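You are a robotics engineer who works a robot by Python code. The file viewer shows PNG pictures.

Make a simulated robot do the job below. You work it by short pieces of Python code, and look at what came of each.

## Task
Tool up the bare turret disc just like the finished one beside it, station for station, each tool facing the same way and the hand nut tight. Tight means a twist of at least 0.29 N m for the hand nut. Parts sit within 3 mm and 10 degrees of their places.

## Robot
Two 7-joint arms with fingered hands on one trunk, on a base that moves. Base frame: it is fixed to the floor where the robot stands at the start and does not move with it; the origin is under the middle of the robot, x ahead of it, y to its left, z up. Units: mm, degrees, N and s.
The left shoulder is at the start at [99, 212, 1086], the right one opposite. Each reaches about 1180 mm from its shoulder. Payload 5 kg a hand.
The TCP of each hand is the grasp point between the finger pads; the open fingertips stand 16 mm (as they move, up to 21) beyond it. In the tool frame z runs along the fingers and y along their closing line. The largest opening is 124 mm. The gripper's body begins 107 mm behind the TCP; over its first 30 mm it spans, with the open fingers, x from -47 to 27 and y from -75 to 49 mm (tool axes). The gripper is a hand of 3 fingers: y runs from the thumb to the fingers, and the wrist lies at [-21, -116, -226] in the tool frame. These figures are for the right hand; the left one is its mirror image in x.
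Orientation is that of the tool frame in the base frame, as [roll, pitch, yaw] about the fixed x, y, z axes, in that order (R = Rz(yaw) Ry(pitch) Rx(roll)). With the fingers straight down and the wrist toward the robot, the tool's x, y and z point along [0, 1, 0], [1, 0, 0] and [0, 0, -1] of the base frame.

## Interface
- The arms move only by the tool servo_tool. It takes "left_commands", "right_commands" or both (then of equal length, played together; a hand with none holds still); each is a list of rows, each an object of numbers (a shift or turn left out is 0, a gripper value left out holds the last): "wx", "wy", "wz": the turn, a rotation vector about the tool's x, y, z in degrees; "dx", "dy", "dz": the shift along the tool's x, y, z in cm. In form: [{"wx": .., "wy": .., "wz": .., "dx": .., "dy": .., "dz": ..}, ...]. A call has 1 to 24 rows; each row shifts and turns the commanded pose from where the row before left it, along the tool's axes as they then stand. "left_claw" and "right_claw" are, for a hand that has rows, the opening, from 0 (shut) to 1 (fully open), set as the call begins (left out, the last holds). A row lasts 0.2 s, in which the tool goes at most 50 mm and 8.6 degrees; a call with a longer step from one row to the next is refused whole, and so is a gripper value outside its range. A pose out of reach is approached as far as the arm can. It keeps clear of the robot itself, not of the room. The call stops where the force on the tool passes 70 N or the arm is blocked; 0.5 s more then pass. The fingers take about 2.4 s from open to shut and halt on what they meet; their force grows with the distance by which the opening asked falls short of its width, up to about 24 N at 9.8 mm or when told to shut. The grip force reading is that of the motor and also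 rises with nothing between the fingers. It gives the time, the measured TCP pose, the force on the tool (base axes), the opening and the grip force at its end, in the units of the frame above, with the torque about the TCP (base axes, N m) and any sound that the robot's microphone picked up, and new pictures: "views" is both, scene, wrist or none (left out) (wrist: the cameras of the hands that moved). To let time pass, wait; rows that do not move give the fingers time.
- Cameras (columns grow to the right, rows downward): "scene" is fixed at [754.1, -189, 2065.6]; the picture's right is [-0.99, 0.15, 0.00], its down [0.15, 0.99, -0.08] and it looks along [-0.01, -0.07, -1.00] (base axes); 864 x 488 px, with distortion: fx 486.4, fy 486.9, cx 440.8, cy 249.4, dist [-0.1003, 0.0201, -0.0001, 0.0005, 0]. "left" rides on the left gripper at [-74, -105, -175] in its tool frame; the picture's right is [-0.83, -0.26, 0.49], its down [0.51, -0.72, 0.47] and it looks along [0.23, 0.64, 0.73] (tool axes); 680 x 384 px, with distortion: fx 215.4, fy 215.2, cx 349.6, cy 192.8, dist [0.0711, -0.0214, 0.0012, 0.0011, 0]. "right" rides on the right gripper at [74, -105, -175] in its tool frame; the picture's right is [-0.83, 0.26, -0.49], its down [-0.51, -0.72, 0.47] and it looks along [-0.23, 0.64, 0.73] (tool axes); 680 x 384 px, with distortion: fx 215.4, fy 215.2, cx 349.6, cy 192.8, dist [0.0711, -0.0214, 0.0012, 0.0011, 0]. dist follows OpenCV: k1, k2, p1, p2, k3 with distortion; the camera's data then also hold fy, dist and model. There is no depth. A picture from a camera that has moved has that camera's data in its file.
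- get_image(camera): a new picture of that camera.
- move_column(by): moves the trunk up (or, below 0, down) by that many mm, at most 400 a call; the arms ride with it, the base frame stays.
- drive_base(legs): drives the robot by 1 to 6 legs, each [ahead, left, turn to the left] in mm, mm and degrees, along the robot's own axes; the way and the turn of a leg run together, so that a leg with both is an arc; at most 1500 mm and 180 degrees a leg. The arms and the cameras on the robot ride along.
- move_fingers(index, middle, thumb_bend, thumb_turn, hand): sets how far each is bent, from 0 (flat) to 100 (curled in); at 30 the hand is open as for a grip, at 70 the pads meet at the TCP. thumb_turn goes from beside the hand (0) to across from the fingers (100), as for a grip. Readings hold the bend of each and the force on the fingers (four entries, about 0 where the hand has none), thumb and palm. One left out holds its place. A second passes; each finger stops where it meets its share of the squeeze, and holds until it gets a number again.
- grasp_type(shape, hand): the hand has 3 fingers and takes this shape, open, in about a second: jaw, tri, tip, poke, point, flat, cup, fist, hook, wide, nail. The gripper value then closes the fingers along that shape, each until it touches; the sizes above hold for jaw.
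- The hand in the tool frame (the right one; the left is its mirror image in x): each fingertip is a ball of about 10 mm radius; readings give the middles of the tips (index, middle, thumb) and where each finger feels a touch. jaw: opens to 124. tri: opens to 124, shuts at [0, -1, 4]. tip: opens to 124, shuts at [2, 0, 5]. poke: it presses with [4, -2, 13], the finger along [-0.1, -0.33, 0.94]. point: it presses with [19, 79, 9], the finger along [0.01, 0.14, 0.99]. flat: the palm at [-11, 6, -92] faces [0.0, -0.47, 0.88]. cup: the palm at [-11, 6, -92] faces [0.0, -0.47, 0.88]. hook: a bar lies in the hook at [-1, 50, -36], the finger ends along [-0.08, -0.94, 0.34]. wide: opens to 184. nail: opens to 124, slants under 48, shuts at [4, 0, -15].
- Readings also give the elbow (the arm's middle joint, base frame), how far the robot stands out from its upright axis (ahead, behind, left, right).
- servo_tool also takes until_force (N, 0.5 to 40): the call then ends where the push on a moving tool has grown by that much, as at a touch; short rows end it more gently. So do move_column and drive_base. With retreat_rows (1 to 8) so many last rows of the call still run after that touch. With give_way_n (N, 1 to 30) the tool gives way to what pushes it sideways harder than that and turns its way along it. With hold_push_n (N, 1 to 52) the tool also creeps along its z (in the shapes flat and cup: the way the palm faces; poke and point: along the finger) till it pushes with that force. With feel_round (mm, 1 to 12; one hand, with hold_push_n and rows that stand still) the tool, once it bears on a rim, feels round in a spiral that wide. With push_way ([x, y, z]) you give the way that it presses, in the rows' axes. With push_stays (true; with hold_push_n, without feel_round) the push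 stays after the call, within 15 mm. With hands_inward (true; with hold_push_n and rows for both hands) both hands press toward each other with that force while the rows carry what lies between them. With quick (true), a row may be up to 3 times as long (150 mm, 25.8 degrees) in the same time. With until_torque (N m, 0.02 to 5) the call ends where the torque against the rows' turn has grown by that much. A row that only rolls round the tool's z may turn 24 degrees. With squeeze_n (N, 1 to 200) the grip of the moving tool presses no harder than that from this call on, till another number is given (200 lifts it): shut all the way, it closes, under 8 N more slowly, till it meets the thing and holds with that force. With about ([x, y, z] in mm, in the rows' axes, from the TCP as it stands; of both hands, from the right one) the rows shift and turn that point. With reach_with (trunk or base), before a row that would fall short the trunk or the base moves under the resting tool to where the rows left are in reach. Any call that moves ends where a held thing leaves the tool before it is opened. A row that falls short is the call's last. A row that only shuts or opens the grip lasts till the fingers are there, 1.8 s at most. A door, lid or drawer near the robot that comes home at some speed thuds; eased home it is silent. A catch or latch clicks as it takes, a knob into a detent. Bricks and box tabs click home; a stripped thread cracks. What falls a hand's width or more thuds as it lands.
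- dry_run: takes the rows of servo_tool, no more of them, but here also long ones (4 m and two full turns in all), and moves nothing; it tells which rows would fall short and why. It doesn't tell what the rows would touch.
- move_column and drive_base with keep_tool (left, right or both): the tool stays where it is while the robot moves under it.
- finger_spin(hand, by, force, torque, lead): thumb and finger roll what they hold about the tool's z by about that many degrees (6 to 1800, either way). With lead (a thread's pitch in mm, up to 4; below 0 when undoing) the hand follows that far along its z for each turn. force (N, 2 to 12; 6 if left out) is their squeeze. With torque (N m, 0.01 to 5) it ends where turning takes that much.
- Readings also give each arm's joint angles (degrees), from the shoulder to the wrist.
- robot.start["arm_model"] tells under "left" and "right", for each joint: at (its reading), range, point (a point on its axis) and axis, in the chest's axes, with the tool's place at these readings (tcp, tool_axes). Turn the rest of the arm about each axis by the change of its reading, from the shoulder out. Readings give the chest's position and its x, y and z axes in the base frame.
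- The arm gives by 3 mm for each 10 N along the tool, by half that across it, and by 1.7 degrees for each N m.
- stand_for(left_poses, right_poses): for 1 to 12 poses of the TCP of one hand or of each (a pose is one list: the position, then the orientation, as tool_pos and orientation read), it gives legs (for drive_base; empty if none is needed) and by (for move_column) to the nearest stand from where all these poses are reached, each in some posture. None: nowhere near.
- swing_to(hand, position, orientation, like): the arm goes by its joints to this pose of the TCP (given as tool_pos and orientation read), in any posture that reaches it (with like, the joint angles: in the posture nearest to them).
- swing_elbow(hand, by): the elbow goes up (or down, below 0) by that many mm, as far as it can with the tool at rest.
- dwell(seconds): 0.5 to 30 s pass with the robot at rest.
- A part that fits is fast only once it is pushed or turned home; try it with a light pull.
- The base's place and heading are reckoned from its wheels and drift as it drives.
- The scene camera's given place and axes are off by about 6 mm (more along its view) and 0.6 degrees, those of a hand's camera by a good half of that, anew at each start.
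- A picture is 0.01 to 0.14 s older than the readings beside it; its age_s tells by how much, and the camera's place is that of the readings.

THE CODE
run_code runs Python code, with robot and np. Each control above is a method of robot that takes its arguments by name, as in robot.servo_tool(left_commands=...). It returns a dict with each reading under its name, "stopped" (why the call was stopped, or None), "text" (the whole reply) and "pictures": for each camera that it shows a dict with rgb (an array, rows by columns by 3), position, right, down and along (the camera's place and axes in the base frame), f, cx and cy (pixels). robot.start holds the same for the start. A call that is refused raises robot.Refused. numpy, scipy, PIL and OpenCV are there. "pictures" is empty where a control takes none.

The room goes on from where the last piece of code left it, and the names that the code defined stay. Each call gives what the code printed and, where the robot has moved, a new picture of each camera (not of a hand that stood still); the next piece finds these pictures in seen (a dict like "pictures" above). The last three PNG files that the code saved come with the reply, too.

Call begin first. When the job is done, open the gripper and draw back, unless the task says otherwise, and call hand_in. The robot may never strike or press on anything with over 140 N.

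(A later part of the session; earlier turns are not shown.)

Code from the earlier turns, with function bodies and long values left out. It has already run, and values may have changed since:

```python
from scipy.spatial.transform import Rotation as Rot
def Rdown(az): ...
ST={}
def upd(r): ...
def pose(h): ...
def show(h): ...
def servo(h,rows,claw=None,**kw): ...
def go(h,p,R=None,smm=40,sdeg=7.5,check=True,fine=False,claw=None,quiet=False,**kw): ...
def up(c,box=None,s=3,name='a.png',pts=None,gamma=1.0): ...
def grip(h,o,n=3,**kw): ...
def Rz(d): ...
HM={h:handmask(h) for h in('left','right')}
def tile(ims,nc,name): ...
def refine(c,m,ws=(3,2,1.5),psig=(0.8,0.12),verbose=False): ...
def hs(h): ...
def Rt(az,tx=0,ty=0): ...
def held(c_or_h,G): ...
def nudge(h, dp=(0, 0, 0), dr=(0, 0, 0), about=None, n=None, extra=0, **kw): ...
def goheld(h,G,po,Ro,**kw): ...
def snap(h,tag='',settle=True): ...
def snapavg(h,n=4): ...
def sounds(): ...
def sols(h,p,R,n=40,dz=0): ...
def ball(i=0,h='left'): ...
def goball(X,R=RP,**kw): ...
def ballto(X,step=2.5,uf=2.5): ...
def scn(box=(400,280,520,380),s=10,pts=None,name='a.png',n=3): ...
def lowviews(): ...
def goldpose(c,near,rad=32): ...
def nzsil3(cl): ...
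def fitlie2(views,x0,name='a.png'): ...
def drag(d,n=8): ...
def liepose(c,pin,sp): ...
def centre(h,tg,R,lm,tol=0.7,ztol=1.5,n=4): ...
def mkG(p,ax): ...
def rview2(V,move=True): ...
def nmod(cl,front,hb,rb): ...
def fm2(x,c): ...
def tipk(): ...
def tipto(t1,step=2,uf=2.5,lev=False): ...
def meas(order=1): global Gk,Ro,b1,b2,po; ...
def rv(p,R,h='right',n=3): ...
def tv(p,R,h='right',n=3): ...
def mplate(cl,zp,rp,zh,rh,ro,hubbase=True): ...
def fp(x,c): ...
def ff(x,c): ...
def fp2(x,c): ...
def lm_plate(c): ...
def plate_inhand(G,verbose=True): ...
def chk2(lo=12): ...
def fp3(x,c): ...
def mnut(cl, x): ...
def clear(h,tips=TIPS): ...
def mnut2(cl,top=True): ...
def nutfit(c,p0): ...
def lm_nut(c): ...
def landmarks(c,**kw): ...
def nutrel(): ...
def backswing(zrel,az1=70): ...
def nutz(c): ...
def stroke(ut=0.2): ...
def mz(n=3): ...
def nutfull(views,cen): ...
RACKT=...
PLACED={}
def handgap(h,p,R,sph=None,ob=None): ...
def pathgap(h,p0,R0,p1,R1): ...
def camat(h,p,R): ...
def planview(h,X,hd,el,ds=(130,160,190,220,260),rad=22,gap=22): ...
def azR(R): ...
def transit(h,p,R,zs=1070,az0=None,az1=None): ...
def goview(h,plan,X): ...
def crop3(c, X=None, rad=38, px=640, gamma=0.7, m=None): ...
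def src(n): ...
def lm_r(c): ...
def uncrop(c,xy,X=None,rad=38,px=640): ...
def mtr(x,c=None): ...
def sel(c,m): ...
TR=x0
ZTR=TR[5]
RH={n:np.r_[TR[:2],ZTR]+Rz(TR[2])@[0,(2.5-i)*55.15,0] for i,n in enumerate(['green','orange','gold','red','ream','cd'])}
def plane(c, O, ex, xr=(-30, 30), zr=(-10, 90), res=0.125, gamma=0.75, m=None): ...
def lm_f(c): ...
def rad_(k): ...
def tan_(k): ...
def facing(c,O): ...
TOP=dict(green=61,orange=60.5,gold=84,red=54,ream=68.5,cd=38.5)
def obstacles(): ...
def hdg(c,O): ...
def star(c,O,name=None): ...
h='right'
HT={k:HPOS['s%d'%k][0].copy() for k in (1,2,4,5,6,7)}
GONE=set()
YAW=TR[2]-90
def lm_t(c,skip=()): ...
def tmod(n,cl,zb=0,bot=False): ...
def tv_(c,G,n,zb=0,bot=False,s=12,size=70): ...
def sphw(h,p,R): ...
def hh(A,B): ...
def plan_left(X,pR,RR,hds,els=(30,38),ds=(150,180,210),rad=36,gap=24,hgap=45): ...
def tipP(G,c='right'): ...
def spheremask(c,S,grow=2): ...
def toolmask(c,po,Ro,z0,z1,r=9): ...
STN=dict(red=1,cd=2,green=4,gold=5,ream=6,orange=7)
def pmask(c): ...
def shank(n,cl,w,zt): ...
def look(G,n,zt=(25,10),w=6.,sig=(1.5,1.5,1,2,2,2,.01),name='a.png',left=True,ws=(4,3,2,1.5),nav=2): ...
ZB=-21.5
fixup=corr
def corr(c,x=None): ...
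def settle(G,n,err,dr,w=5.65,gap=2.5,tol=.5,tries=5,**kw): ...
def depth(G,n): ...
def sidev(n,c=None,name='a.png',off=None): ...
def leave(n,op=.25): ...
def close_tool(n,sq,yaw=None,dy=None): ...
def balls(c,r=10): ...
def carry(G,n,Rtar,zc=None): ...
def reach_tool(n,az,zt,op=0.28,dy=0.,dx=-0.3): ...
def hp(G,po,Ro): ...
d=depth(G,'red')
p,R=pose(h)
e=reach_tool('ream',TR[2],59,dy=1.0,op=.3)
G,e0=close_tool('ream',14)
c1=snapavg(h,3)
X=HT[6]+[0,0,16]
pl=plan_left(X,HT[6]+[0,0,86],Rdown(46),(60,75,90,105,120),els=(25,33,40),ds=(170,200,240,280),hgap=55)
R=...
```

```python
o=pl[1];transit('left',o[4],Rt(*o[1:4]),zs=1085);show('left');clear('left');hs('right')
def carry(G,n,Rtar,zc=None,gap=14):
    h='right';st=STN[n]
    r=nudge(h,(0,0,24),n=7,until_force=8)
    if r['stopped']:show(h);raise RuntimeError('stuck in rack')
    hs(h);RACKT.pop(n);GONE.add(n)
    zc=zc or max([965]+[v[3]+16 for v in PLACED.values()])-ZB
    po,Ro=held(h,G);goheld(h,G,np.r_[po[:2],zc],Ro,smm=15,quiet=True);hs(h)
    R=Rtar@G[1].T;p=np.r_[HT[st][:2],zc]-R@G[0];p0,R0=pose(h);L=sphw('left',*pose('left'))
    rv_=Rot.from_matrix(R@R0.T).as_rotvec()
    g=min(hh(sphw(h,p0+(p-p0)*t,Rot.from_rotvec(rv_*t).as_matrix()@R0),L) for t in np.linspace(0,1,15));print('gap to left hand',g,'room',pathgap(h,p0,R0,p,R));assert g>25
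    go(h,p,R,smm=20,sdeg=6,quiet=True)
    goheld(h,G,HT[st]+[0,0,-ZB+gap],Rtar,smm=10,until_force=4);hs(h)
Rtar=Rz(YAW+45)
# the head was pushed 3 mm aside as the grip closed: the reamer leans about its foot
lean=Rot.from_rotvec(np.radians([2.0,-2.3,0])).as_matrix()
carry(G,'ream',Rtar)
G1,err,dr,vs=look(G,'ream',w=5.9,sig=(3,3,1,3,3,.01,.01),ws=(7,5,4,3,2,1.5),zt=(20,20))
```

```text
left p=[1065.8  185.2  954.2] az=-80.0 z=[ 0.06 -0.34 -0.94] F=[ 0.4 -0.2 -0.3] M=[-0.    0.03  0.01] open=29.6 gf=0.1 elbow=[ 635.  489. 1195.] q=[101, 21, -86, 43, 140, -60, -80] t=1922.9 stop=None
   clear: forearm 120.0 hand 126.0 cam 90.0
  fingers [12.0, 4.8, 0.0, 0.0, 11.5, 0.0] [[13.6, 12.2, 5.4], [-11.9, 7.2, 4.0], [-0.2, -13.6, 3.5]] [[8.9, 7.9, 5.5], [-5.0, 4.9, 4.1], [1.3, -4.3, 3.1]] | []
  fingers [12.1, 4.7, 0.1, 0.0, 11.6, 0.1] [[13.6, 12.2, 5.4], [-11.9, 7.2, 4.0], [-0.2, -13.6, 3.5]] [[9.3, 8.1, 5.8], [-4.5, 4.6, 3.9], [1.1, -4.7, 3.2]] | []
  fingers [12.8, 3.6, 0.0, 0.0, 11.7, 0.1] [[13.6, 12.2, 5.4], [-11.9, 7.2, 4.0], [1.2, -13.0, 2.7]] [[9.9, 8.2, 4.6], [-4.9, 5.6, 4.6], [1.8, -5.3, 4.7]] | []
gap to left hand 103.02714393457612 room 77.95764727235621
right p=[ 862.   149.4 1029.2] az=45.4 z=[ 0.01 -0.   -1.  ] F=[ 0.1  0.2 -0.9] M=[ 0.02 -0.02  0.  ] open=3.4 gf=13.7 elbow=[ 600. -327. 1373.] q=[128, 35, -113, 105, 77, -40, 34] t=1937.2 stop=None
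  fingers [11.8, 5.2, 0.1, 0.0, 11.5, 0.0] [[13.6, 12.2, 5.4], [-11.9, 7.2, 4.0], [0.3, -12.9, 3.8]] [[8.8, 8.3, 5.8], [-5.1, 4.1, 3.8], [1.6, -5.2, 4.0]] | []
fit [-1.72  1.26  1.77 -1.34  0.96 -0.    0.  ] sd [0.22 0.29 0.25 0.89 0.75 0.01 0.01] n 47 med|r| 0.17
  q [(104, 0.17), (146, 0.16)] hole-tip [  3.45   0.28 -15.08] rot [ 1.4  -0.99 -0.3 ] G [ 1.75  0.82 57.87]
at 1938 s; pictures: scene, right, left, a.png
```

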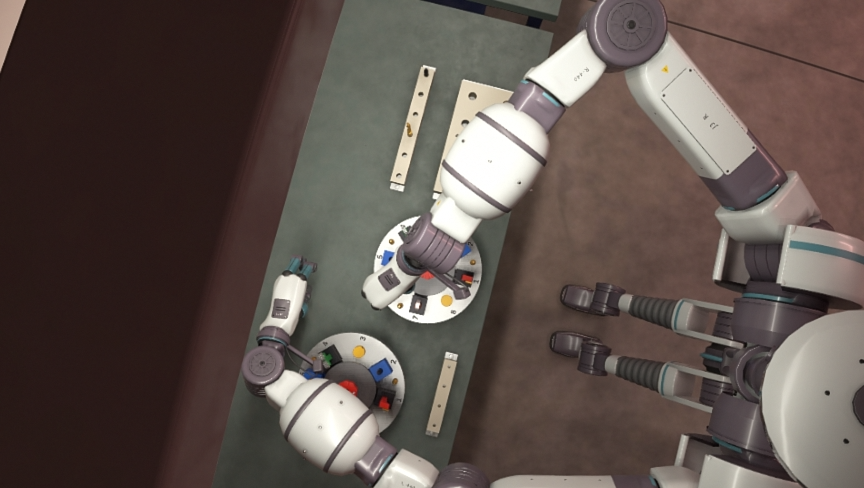

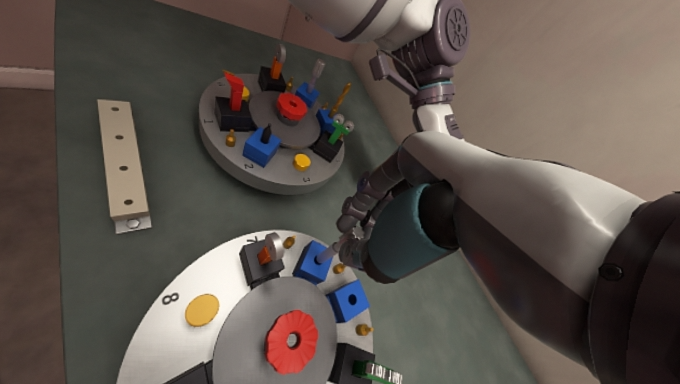

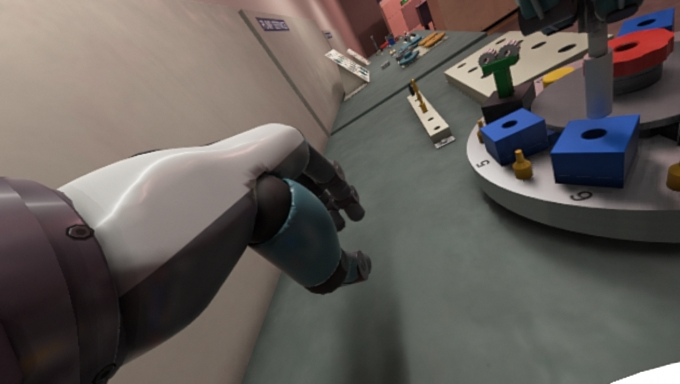

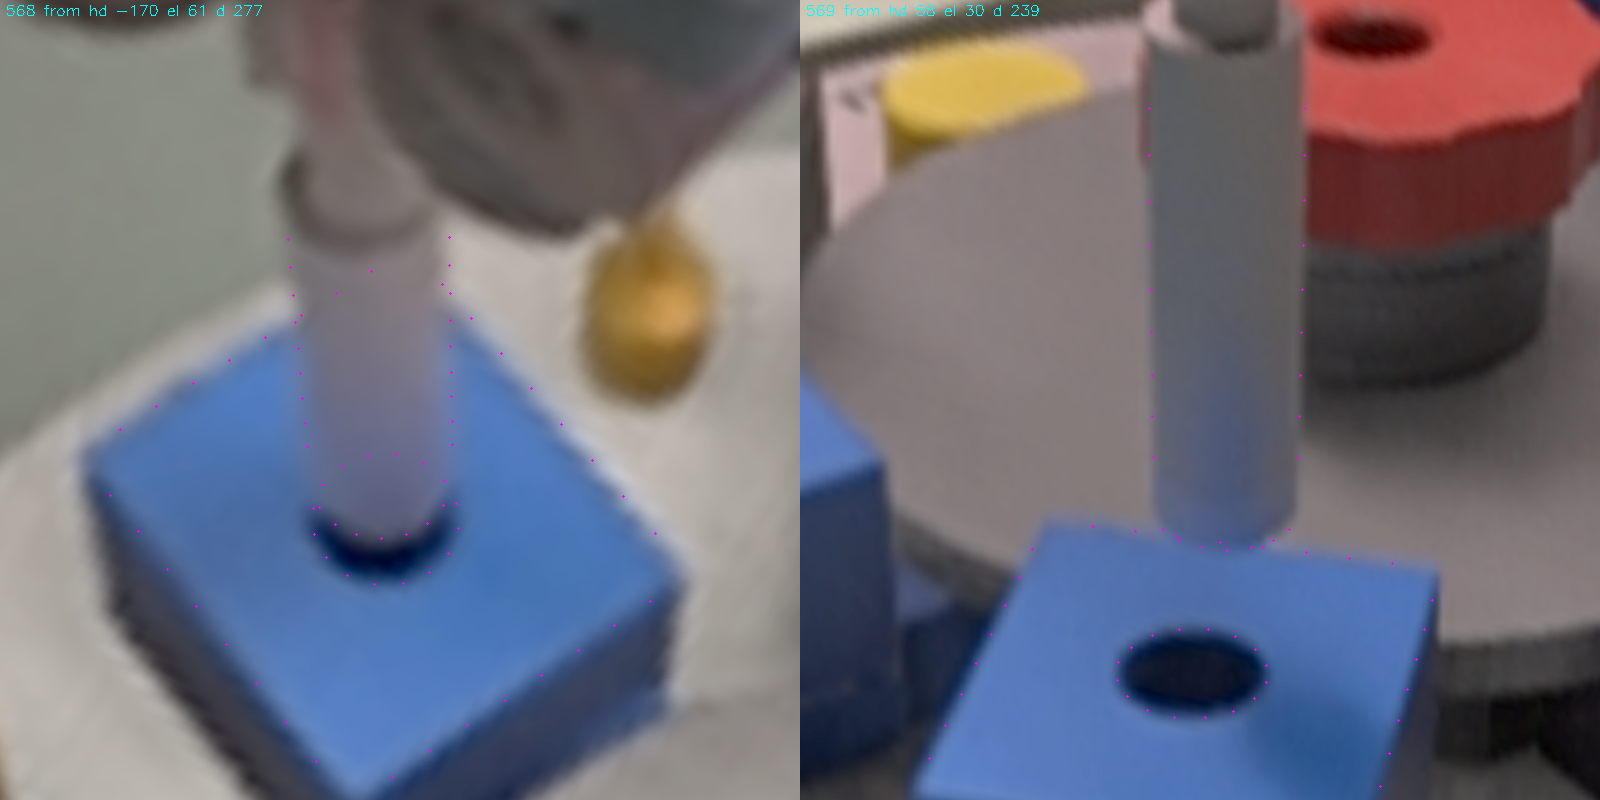

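```python
def settle(G,n,err,dr,w=5.65,gap=4,tol=.55,tries=5,yaw=True,**kw):
    for i in range(tries):
        if not yaw:dr=dr*[1,1,0]
        if np.linalg.norm(err[:2])<tol and np.abs(dr[:2]).max()<1.0 and abs(dr[2])<1.5 and abs(err[2]+gap)<2:break
        fixup(G,err,dr,gap,g=.8,gr=.7 if np.abs(dr).max()>.7 else 0)
        G,err,dr,vs=look(G,n,w=w,sig=(.8,.8,.15,.8,.8,.7 if yaw else .01,.01),ws=(3,2,1.5),**kw)
    return G,err,dr
G=G1;fixup(G,err,dr*[1,1,0],8,g=1,gr=1)
G,err,dr,vs=look(G,'ream',w=5.9,sig=(1,1,.5,1.5,1.5,.01,.01),ws=(4,3,2,1.5),zt=(20,20))
G,err,dr=settle(G,'ream',err,dr,w=5.9,yaw=False,zt=(20,20));hs(h);show(h)
```

```text
fit [-0.08 -0.02 -0.01 -0.08  0.02 -0.    0.  ] sd [0.19 0.26 0.26 0.73 0.55 0.01 0.01] n 47 med|r| 0.09
  q [(104, 0.12), (139, 0.17)] hole-tip [-0.6   1.02 -8.66] rot [ 0.3   0.07 -0.32] G [ 1.81  0.78 57.88]
fit [ 0.28  0.06  0.02 -0.11  0.13  0.   -0.  ] sd [0.17 0.21 0.13 0.55 0.44 0.01 0.01] n 46 med|r| 0.11
  q [(105, 0.2), (127, 0.15)] hole-tip [-0.51 -0.71 -3.48] rot [ 0.57  0.02 -0.39] G [ 1.65  1.08 57.88]
fit [-0.29  0.06 -0.    0.07 -0.08 -0.   -0.  ] sd [0.18 0.22 0.13 0.56 0.46 0.01 0.01] n 46 med|r| 0.13
  q [(101, 0.2), (131, 0.16)] hole-tip [ 0.42 -0.37 -4.08] rot [ 0.43  0.09 -0.29] G [ 1.9   0.88 57.87]
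fit [ 0.07 -0.05  0.01 -0.01 -0.02  0.   -0.  ] sd [0.18 0.23 0.13 0.56 0.45 0.01 0.01] n 46 med|r| 0.16
  q [(101, 0.21), (130, 0.16)] hole-tip [ 0.39 -0.35 -4.13] rot [ 0.44  0.11 -0.3 ] G [ 1.82  0.89 57.87]
  fingers [11.8, 5.1, 0.1, 0.0, 11.4, 0.1] [[13.6, 12.2, 5.4], [-11.9, 7.2, 4.0], [0.3, -12.9, 3.8]] [[8.9, 7.3, 4.5], [-4.7, 3.9, 3.5], [1.2, -5.3, 4.6]] | []
right p=[ 863.9  150.1 1018.9] az=45.5 z=[ 0.03  0.01 -1.  ] F=[-0.4 -0.5  0.8] M=[-0.02  0.03  0.01] open=3.4 gf=14.1 elbow=[ 604. -330. 1364.] q=[126, 36, -113, 106, 74, -39, 36] t=1945.3 stop=None
at 1945 s; pictures: scene, right, a.png
```

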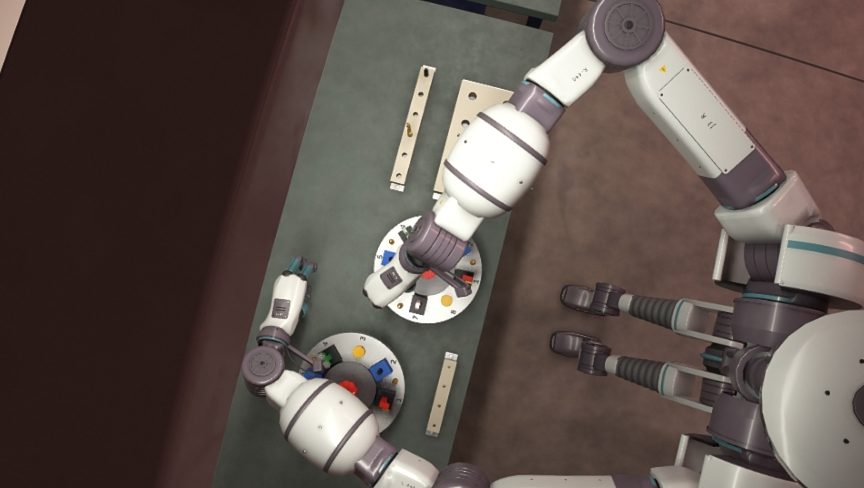

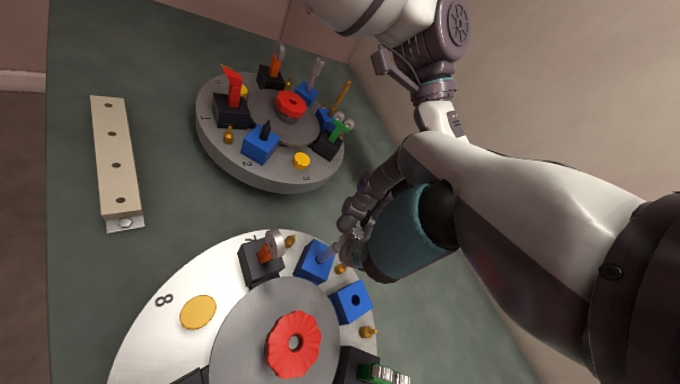

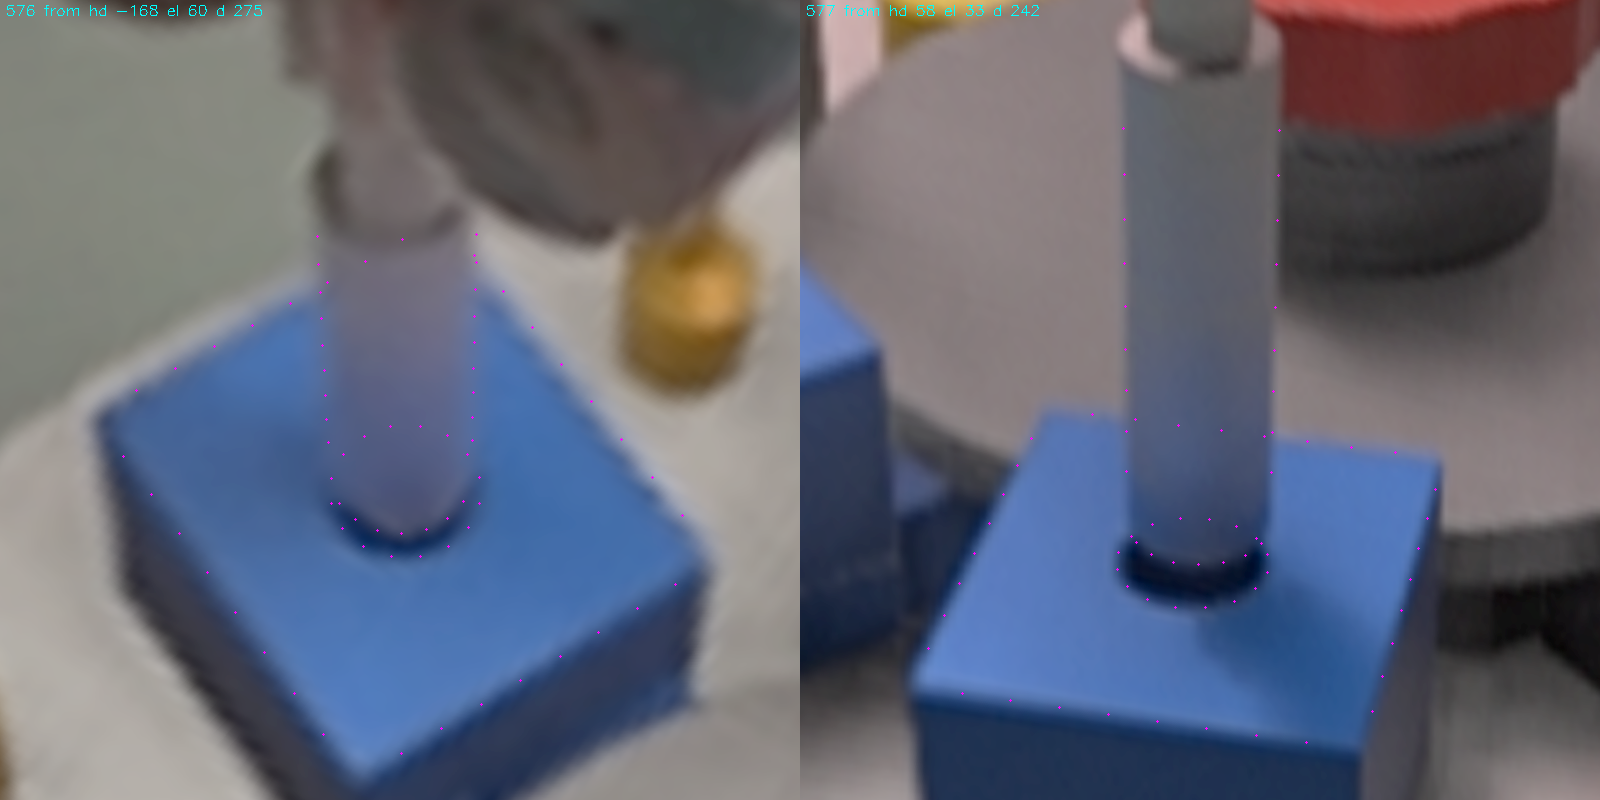

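```python
def lower(G,n,err,uf=3):
    h='right';nudge(h,(err[0]*.8,err[1]*.8,-1.5),n=2,until_force=uf)
    r=nudge(h,(0,0,-10),n=10,until_force=uf);show(h);d=depth(G,n);print('depth',d);hs(h)
    if r['stopped']:return d
    r=nudge(h,(0,0,-(27-d)),n=int((27-d)/1.2),until_force=5);show(h);d=depth(G,n);print('depth',d);hs(h);return d
d=lower(G,'ream',err)
c=snapavg(h,4);po,Ro=held(c,G);e=sidev('ream')
tile([star(c,po+Ro@[0,0,68]),crop3(e,HT[6]+[0,0,30],rad=45,px=560)],2,'a.png')
```

```text
right p=[ 862.7  148.9 1006.8] az=45.5 z=[ 0.03  0.01 -1.  ] F=[ 1.3  0.9 -0.6] M=[0.02 0.02 0.01] open=3.9 gf=14.2 elbow=[ 601. -332. 1357.] q=[125, 36, -113, 106, 72, -38, 36] t=1948.2 stop=None
depth 7.01082797252559
  fingers [12.6, 4.4, 0.0, 0.0, 11.7, 0.1] [[13.6, 12.2, 5.4], [-11.9, 7.2, 4.0], [0.9, -12.8, 2.7]] [[8.8, 7.5, 5.0], [-5.1, 4.0, 3.4], [1.7, -5.6, 3.1]] | []
right p=[863.5 149.5 991.8] az=45.5 z=[ 0.03  0.01 -1.  ] F=[-0.   0.1  0.6] M=[ 0.   -0.01  0.05] open=4.6 gf=14.1 elbow=[ 604. -328. 1351.] q=[124, 36, -113, 105, 71, -38, 37] t=1952.0 stop=stopped in row 16 (right hand): the force on the tool changed by as much as was asked; the commanded pose now lies on the row's line, as far along as the tool got
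depth 22.01082797252559
  fingers [12.3, 5.4, 0.0, 0.0, 12.1, 0.0] [[13.6, 12.2, 5.4], [-11.9, 7.2, 4.0], [0.4, -14.0, 2.9]] [[9.2, 7.7, 4.9], [-4.7, 3.9, 3.6], [0.8, -5.0, 3.1]] | ["stopped in row 16 (right hand): the force on the tool changed by as much as was asked; the commanded pose now lies on the row's line, as far along as the tool got"]
(106, 0.15)
at 1953 s; pictures: scene, right, a.png
```

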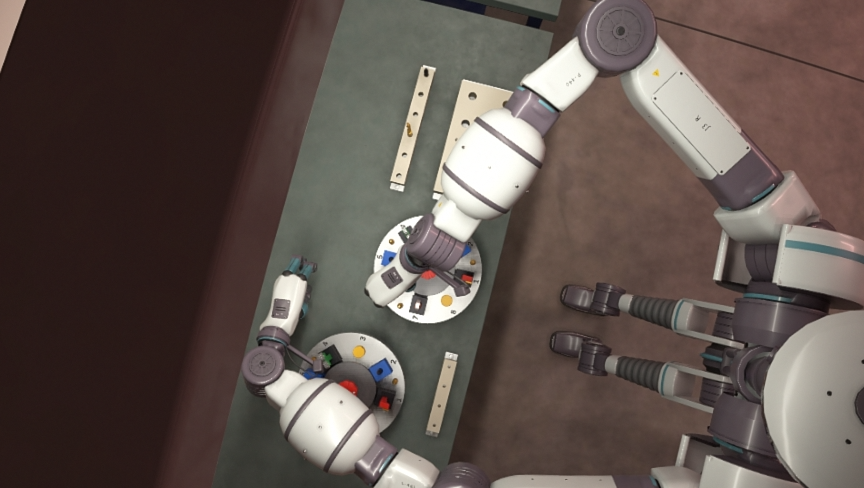

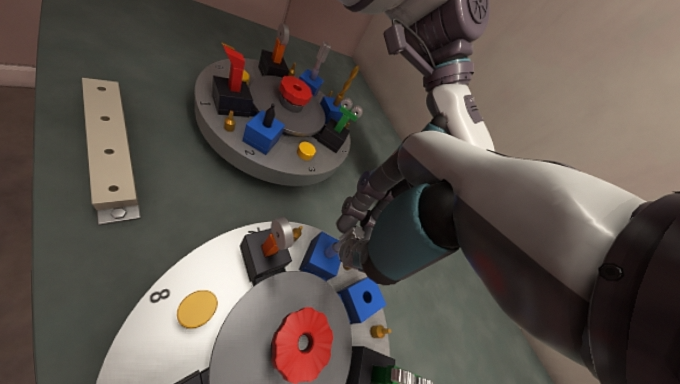

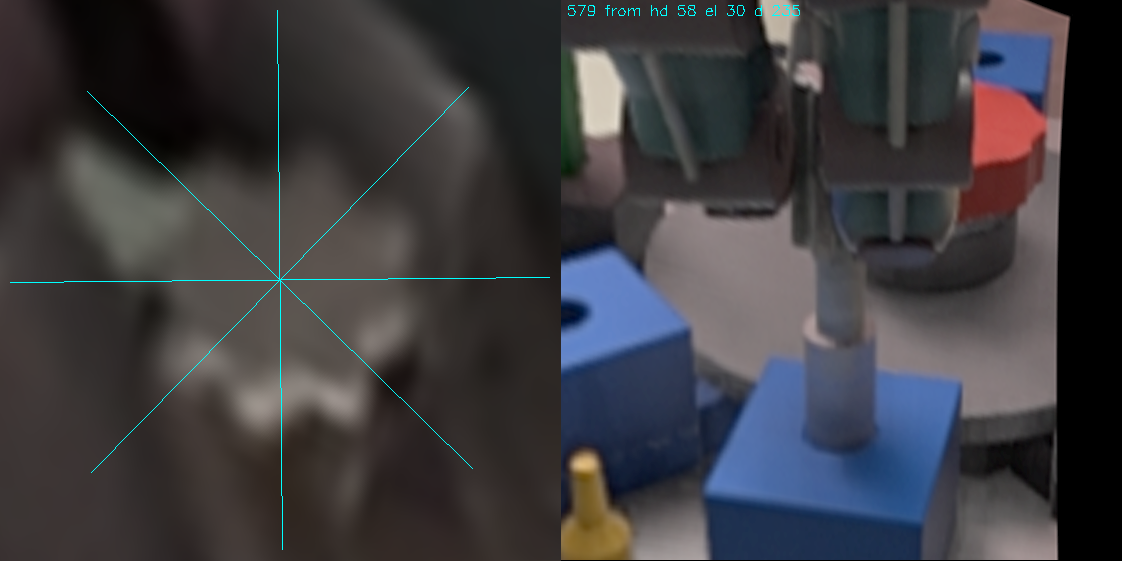

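```python
nudge(h,(0,0,0.8),extra=1)
r=nudge(h,(0,0,0),(0,0,-10),about=np.r_[held(h,G)[0][:2],990],n=5,extra=1);show(h)
r=servo(h,[{}]*5,hold_push_n=6);show(h);print('depth',depth(G,'ream'),sounds())
c=snapavg(h,4);po,Ro=held(c,G);i1=star(c,po+Ro@[0,0,68])
leave('ream',op=.28)
e=sidev('ream');c=snapavg(h,4);c['mask']=HM['right']|pmask(c);c=refine(c,landmarks(c))
tile([i1,star(c,HT[6]+[0,0,65.7]),plane(e,HT[6],facing(e,HT[6]),res=.14,zr=(-6,72))],3,'a.png')
```

```text
right p=[864.4 149.5 990.3] az=35.5 z=[ 0.03  0.01 -1.  ] F=[-0.6  1.1 -1.5] M=[ 0.    0.02 -0.04] open=4.6 gf=13.8 elbow=[ 607. -326. 1344.] q=[123, 35, -112, 107, 62, -44, 53] t=1955.4 stop=None
right p=[864.8 149.4 989.8] az=35.4 z=[ 0.03  0.01 -1.  ] F=[0.  0.2 5.3] M=[ 0.03 -0.01 -0.01] open=5.0 gf=13.9 elbow=[ 606. -328. 1341.] q=[122, 35, -112, 107, 61, -44, 53] t=1956.6 stop=None
depth 23.99917164751207 []
[]
(131, 0.17)
at 1964 s; pictures: scene, right, a.png
```

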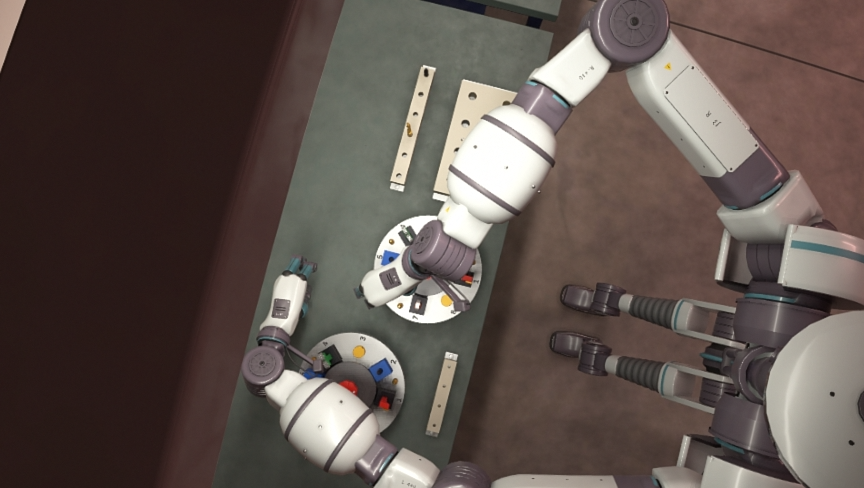

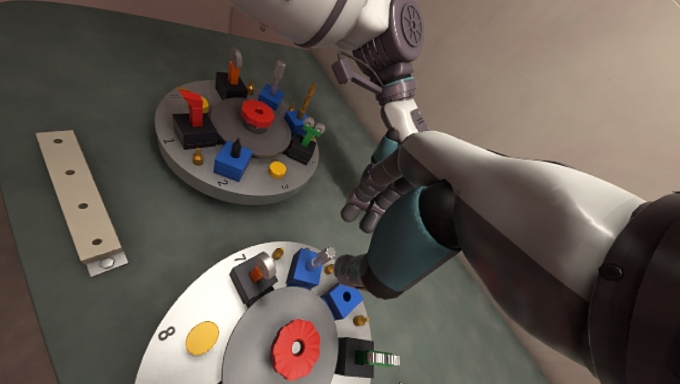

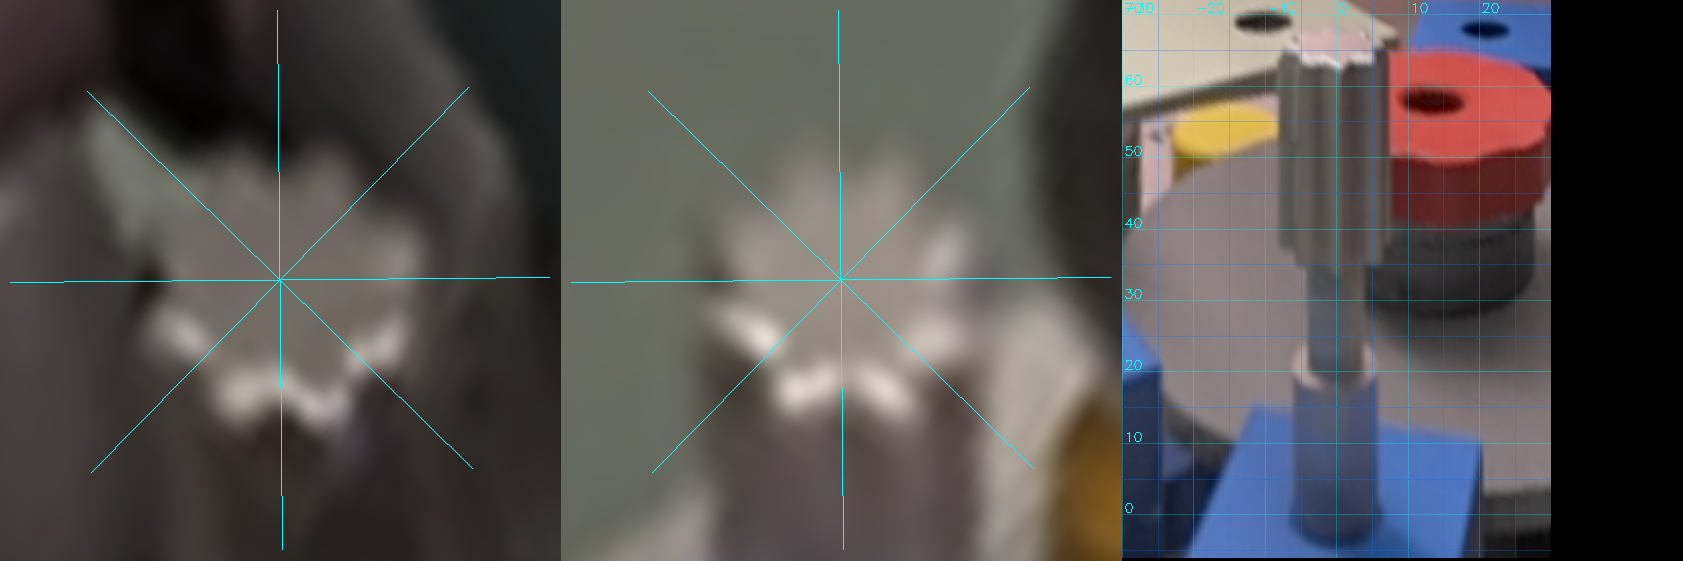

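```python
p,R=pose(h);go(h,np.r_[p[:2],1075],R,smm=20,quiet=True)
RH['gold']=RH['gold']+np.array([0,-0.4,0])
e=reach_tool('gold',TR[2]+90,22.5,dy=1.5,op=.27,dx=-0.6)
tile([tv_(e,(e['pose'][1].T@(RH['gold']-e['pose'][0]),e['pose'][1].T@Rz(YAW)),'gold',s=10,size=90)],1,'a.png')
```

```text
err [ 0.75 -0.04 -1.93] (214, 0.13)
  err [1.58 0.46 1.39] (125, 0.15)
  err [0.67 0.29 0.01] (124, 0.17)
  err [-0.31 -0.13  0.21] (123, 0.14)
right p=[ 935.8 -231.5  889.1] az=90.9 z=[-0. -0. -1.] F=[ 1.5 -0.1  0.9] M=[ 0.04  0.01 -0.01] open=34.0 gf=0.0 elbow=[ 537. -415. 1224.] q=[103, 49, -95, 62, 128, -71, -88] t=1979.2 stop=None
at 1979 s; pictures: scene, right, a.png
```

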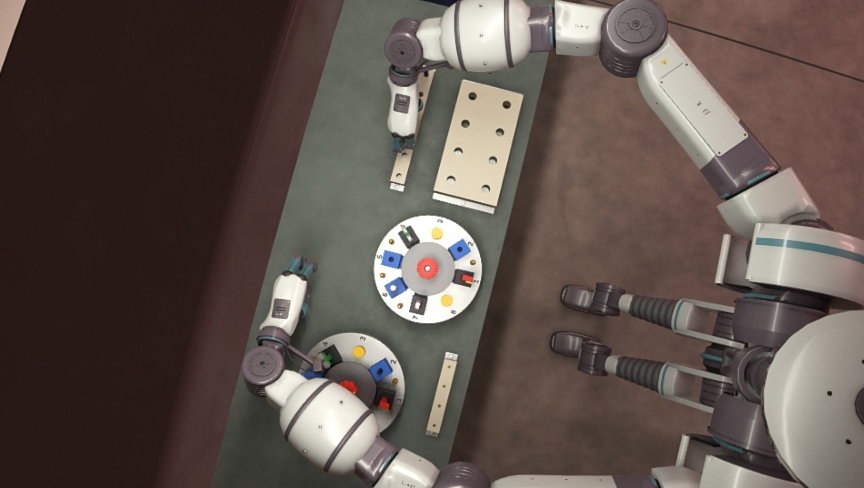

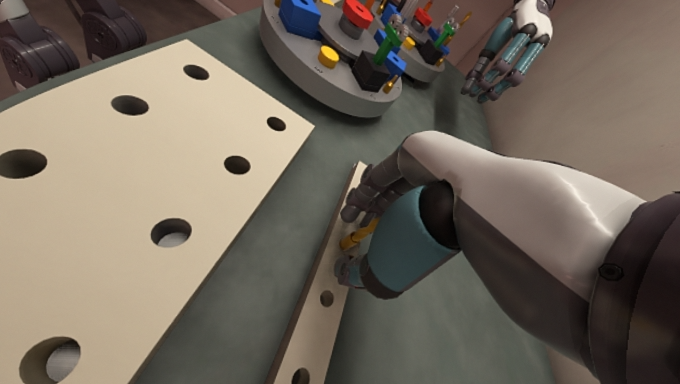

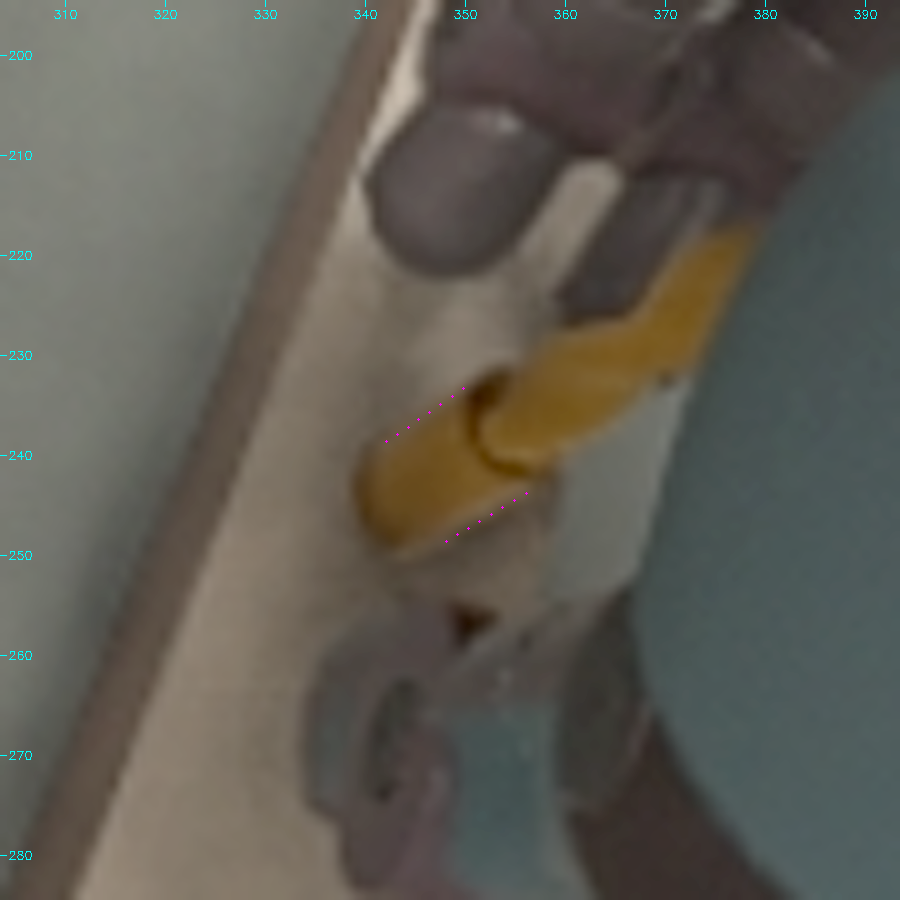

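```python
G,e0=close_tool('gold',11)
upd(robot.dwell(seconds=1.5));hs(h)
r=nudge(h,(0,0,9),n=4,until_force=8);show(h);hs(h)
c1=snapavg(h,3);upd(robot.dwell(seconds=8));hs(h);show(h);c2=snapavg(h,3)
tile([tv_(e0,G,'gold',s=9),tv_(c1,G,'gold',-9,s=9),tv_(c2,G,'gold',-9,s=9)],3,'a.png')
```

```text
right p=[ 935.7 -231.5  889.3] az=90.9 z=[-0.01 -0.   -1.  ] F=[-1.   0.  -0.1] M=[-0.01  0.03  0.01] open=0.3 gf=7.8 elbow=[ 537. -415. 1224.] q=[103, 49, -95, 62, 128, -71, -88] t=1981.8 stop=None
  fingers [4.2, 3.9, 0.0, 0.0, 5.5, 0.0] [[11.7, 4.9, 5.1], [-12.8, 6.7, 3.9], [-0.3, -12.6, 2.2]] [[4.8, 2.4, 5.3], [-6.3, 4.5, 3.5], [-0.5, -3.9, 3.2]] | []
refine d [-0.01 -0.28 -0.25 -0.    0.13 -0.  ] sd [0.09 0.15 0.24 0.08 0.08 0.04] (127, 0.17)
G [-0.6   1.33 22.43]
  fingers [4.4, 3.9, 0.0, 0.1, 5.4, 0.1] [[11.7, 4.9, 5.1], [-12.8, 6.7, 3.9], [-0.3, -12.6, 2.2]] [[5.1, 2.2, 4.9], [-5.5, 4.0, 4.3], [-0.3, -4.3, 3.7]] | []
right p=[ 935.7 -231.2  899.2] az=90.9 z=[-0.01 -0.   -1.  ] F=[ 0.3 -0.8  0.2] M=[ 0.01 -0.01 -0.03] open=0.3 gf=10.5 elbow=[ 535. -419. 1229.] q=[103, 49, -95, 62, 128, -71, -87] t=1985.1 stop=None
  fingers [4.3, 4.9, 0.0, 0.1, 6.6, 0.0] [[11.4, 4.7, 4.8], [-12.8, 6.7, 3.9], [-0.3, -12.6, 2.2]] [[4.8, 1.5, 5.0], [-6.1, 3.8, 3.9], [-0.1, -3.8, 3.0]] | []
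  fingers [6.0, 9.4, 0.0, 0.0, 8.8, 0.0] [[13.0, 1.8, 3.9], [-12.6, 6.4, 5.0], [0.8, -10.8, 3.3]] [[5.6, 2.4, 3.8], [-5.9, 4.4, 4.8], [1.1, -3.2, 3.3]] | []
right p=[ 935.8 -231.2  899.1] az=90.9 z=[-0.01 -0.   -1.  ] F=[-0.2 -0.7 -0.9] M=[ 0.01 -0.03  0.02] open=0.0 gf=11.0 elbow=[ 535. -419. 1229.] q=[103, 49, -95, 62, 128, -71, -87] t=1993.6 stop=None
at 1994 s; pictures: scene, right, a.png
```

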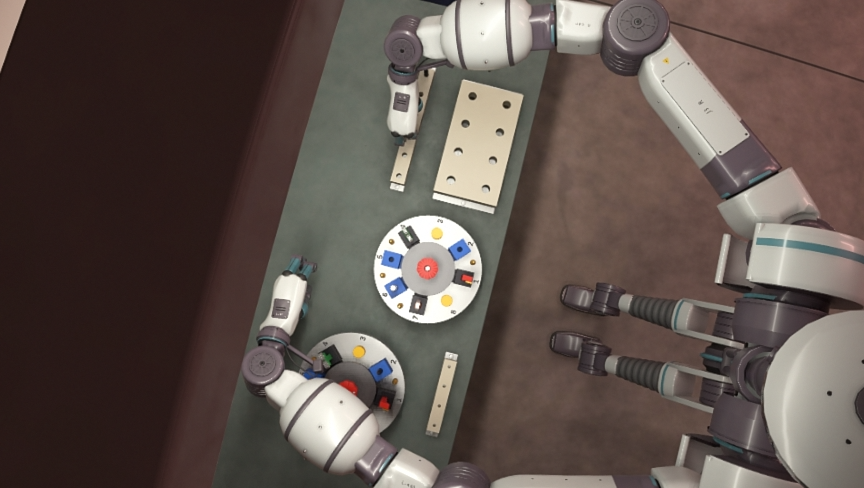

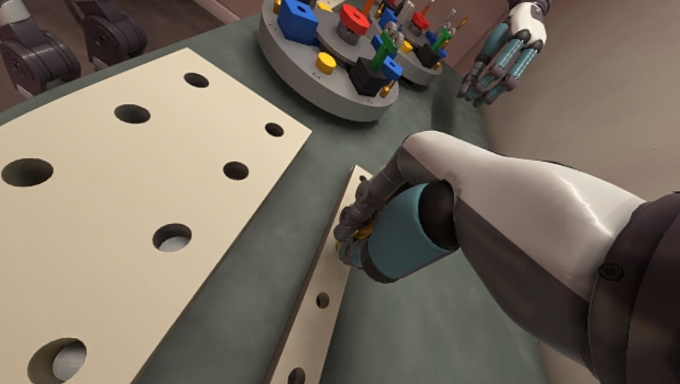

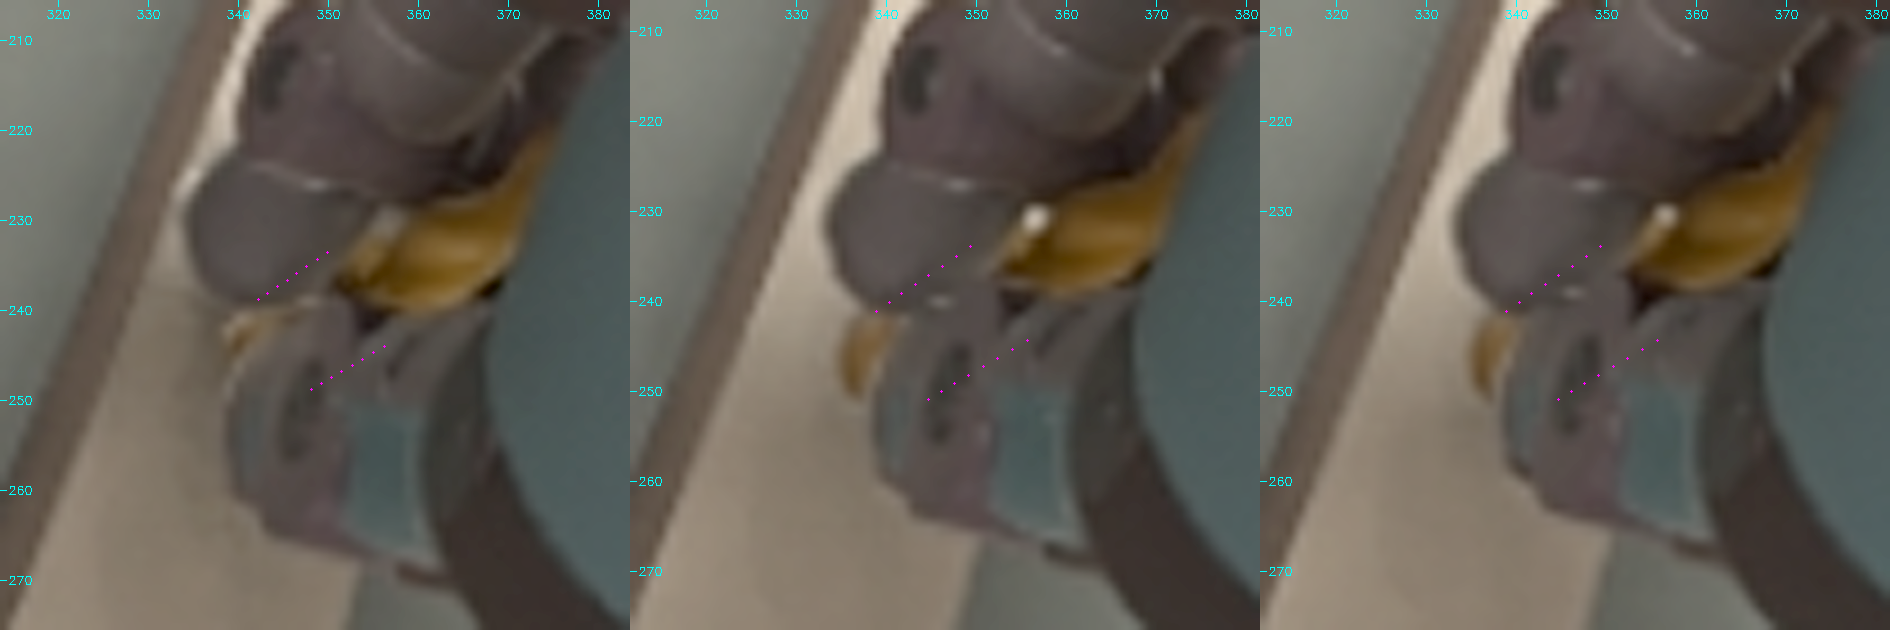

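```python
r=nudge(h,(0,0,-9.5),n=6,until_force=3);show(h)
grip(h,.27,n=4);hs(h)
r=nudge(h,(0,0,100),n=14,until_force=4);show(h)
p,R=pose(h);go(h,np.r_[p[:2],1030],R,quiet=True)
upd(robot.grasp_type(shape='tip',hand='right'));grip(h,.2,n=3);print(ST[h+'_fingertips'],ST[h+'_bend'])
for b in (50,58,62,66):
    upd(robot.move_fingers(middle=b,hand='right'));print(b,ST[h+'_fingertips'],ST[h+'_bend'],ST[h+'_finger forces'])
upd(robot.move_fingers(index=66,middle=66,thumb_bend=66,hand='right'));print(ST[h+'_fingertips'],ST[h+'_bend'],ST[h+'_finger forces'])
c=snap(h);up(c,(280,150,430,300),6,'a.png')
```

```text
right p=[ 936.6 -231.   888.1] az=90.9 z=[-0.01 -0.   -1.  ] F=[ 0.3 -0.1  0. ] M=[ 0.02  0.03 -0.03] open=0.0 gf=11.3 elbow=[ 538. -414. 1229.] q=[103, 49, -96, 62, 129, -71, -88] t=1995.7 stop=None
  fingers [0.0, 0.1, 0.2, 0.1, 0.1, 0.1] [[12.9, 26.0, 5.7], [-11.9, 26.9, 4.6], [0.9, -26.9, 2.3]] [[6.1, 2.3, 4.7], [-5.9, 4.2, 4.6], [0.6, -2.6, 3.4]] | []
right p=[ 939.  -230.5  987.2] az=90.9 z=[-0.01 -0.   -1.  ] F=[-0.5 -0.2 -0.2] M=[-0.    0.03 -0.02] open=33.2 gf=0.1 elbow=[ 528. -426. 1269.] q=[110, 51, -95, 65, 129, -76, -83] t=2001.7 stop=None
[[1.9, 21.5, 5.3], [-13.5, -4.1, -56.1], [-0.1, -24.1, 3.1]] [61.0, 93.0, 61.0, 100.0]
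50 [[1.9, 21.5, 5.3], [-13.6, -0.9, -45.3], [-0.1, -24.1, 3.1]] [61.0, 87.0, 61.0, 100.0] [0.1, 0.0, 0.1, 0.0, 0.0, 0.1]
58 [[1.9, 21.5, 5.3], [-15.0, 6.9, -28.9], [-0.1, -24.1, 3.1]] [61.0, 80.0, 61.0, 100.0] [0.0, 0.0, 0.0, 0.0, 0.0, 0.0]
62 [[3.2, 21.2, 5.4], [-14.1, 6.5, -23.0], [-0.1, -24.1, 3.1]] [62.0, 78.0, 61.0, 100.0] [0.1, 0.0, 0.0, 0.0, 0.1, 0.0]
66 [[2.6, 20.7, 5.4], [-13.5, 2.2, -17.4], [-0.1, -24.1, 3.1]] [62.0, 77.0, 61.0, 100.0] [0.0, 0.1, 0.0, 0.0, 0.0, 0.1]
[[7.5, 15.9, 5.6], [-14.7, 4.8, -9.2], [0.2, -16.7, 4.0]] [66.0, 74.0, 66.0, 100.0] [0.0, 0.1, 0.1, 0.1, 0.0, 0.0]
at 2013 s; pictures: scene, right, a.png
```

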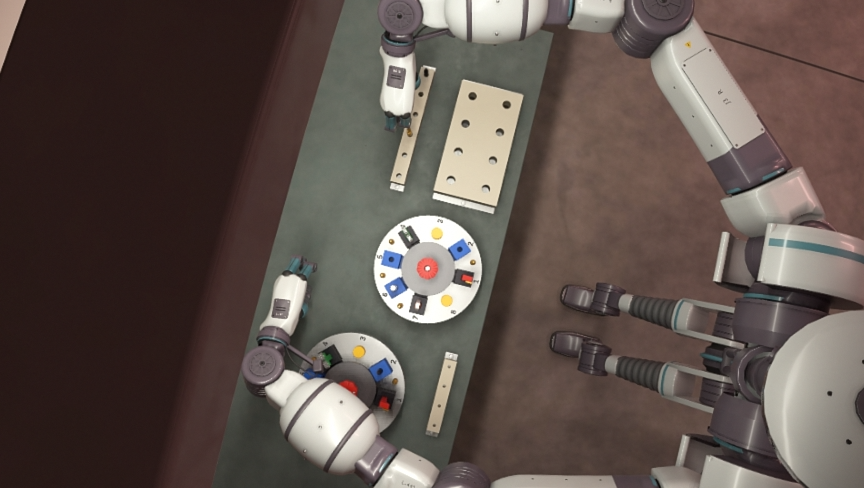

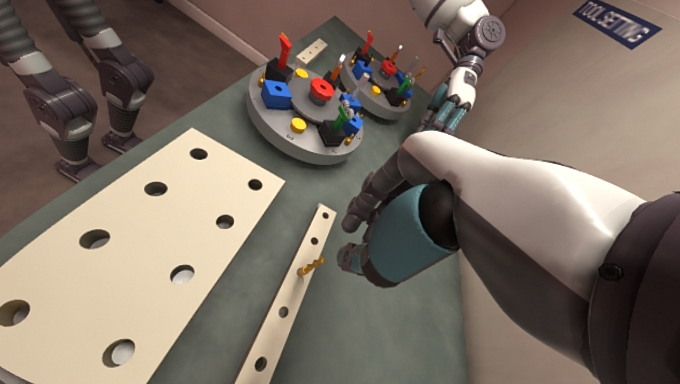

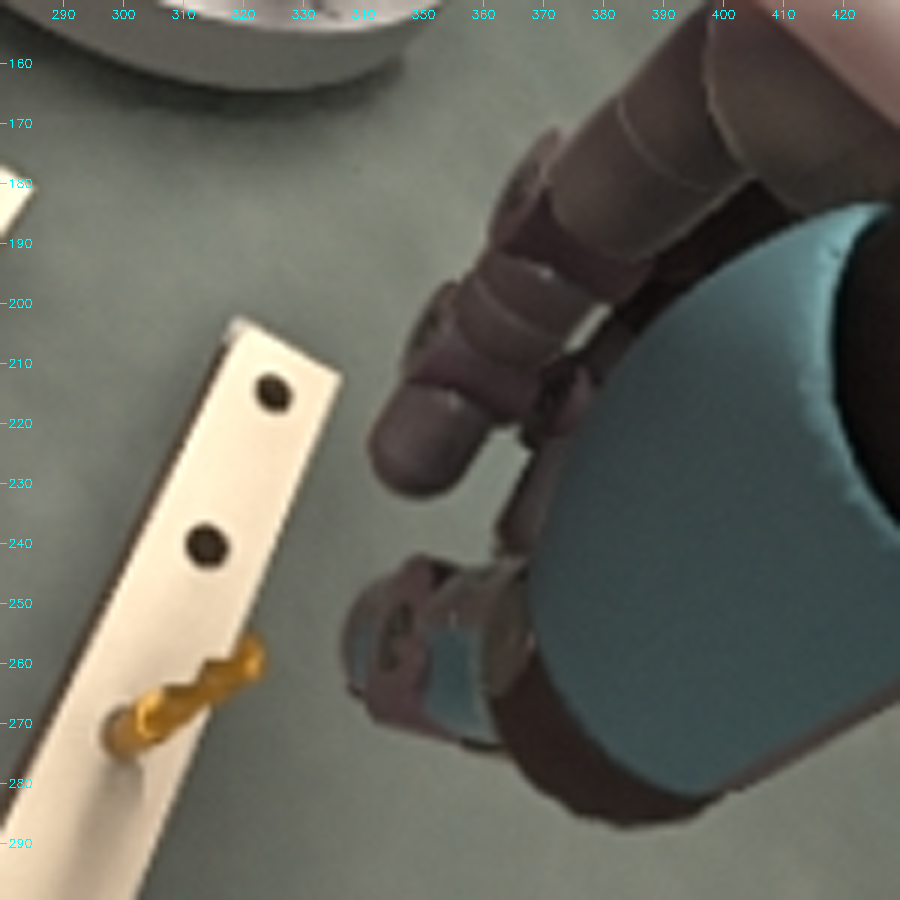

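```python
upd(robot.grasp_type(shape='tip',hand='right'));grip(h,.27,n=3);grip(h,.27,n=5);print(ST[h+'_fingertips'])
def reach2(n,R,zg,gp=(1.65,-1.0,4.3),op=.27):
    h='right';tg=RH[n]+[0,0,zg]-R@np.array(gp);top=np.r_[tg[:2],ZTR+TOP[n]+24]
    transit(h,np.r_[tg[:2],max(1000,top[2]+15)],R,zs=1075);grip(h,op,n=2)
    go(h,top,R,smm=15,quiet=True)
    e=centre(h,top,R,lm_t,tol=1.2,ztol=3,n=3)
    d=tg-e['pose'][0];r=nudge(h,d*[.7,.7,1]+[0,0,1.5],n=int(abs(d[2])/4)+1,until_force=2.5)
    if r['stopped']:show(h);hs(h);raise RuntimeError('touched on the way down')
    e=centre(h,tg,R,lm_t,tol=.5,ztol=.8,n=6);show(h);hs(h)
    return e
e=reach2('gold',Rt(TR[2]+90,0,10),18)
tile([tv_(e,(e['pose'][1].T@(RH['gold']-e['pose'][0]),e['pose'][1].T@Rz(YAW)),'gold',s=10,size=90)],1,'a.png')
```

```text
[[1.9, 26.9, 5.3], [-12.6, -3.2, -57.2], [0.2, -28.1, 3.2]]
  err [-0.72  1.1  -0.65] (201, 0.15)
  err [-0.32  0.29 -0.91] (200, 0.15)
  err [-0.92  0.46 -1.06] (135, 0.18)
  err [-0.98  0.48  0.06] (132, 0.15)
  err [ 0.44 -0.24  0.22] (131, 0.15)
right p=[ 938.6 -229.4  888.4] az=90.7 z=[-0.17 -0.   -0.98] F=[ 0.5 -0.1  0.2] M=[-0.01 -0.    0.02] open=35.6 gf=0.0 elbow=[ 575. -377. 1218.] q=[103, 42, -97, 50, 132, -81, -87] t=2028.3 stop=None
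  fingers [0.0, 0.0, 0.0, 0.1, 0.1, 0.1] [[1.9, 26.9, 5.3], [-12.6, -3.2, -57.2], [0.2, -28.1, 3.2]] [[6.1, 2.3, 4.7], [-5.9, 4.2, 4.6], [0.6, -2.6, 3.4]] | []
at 2028 s; pictures: scene, right, a.png
```

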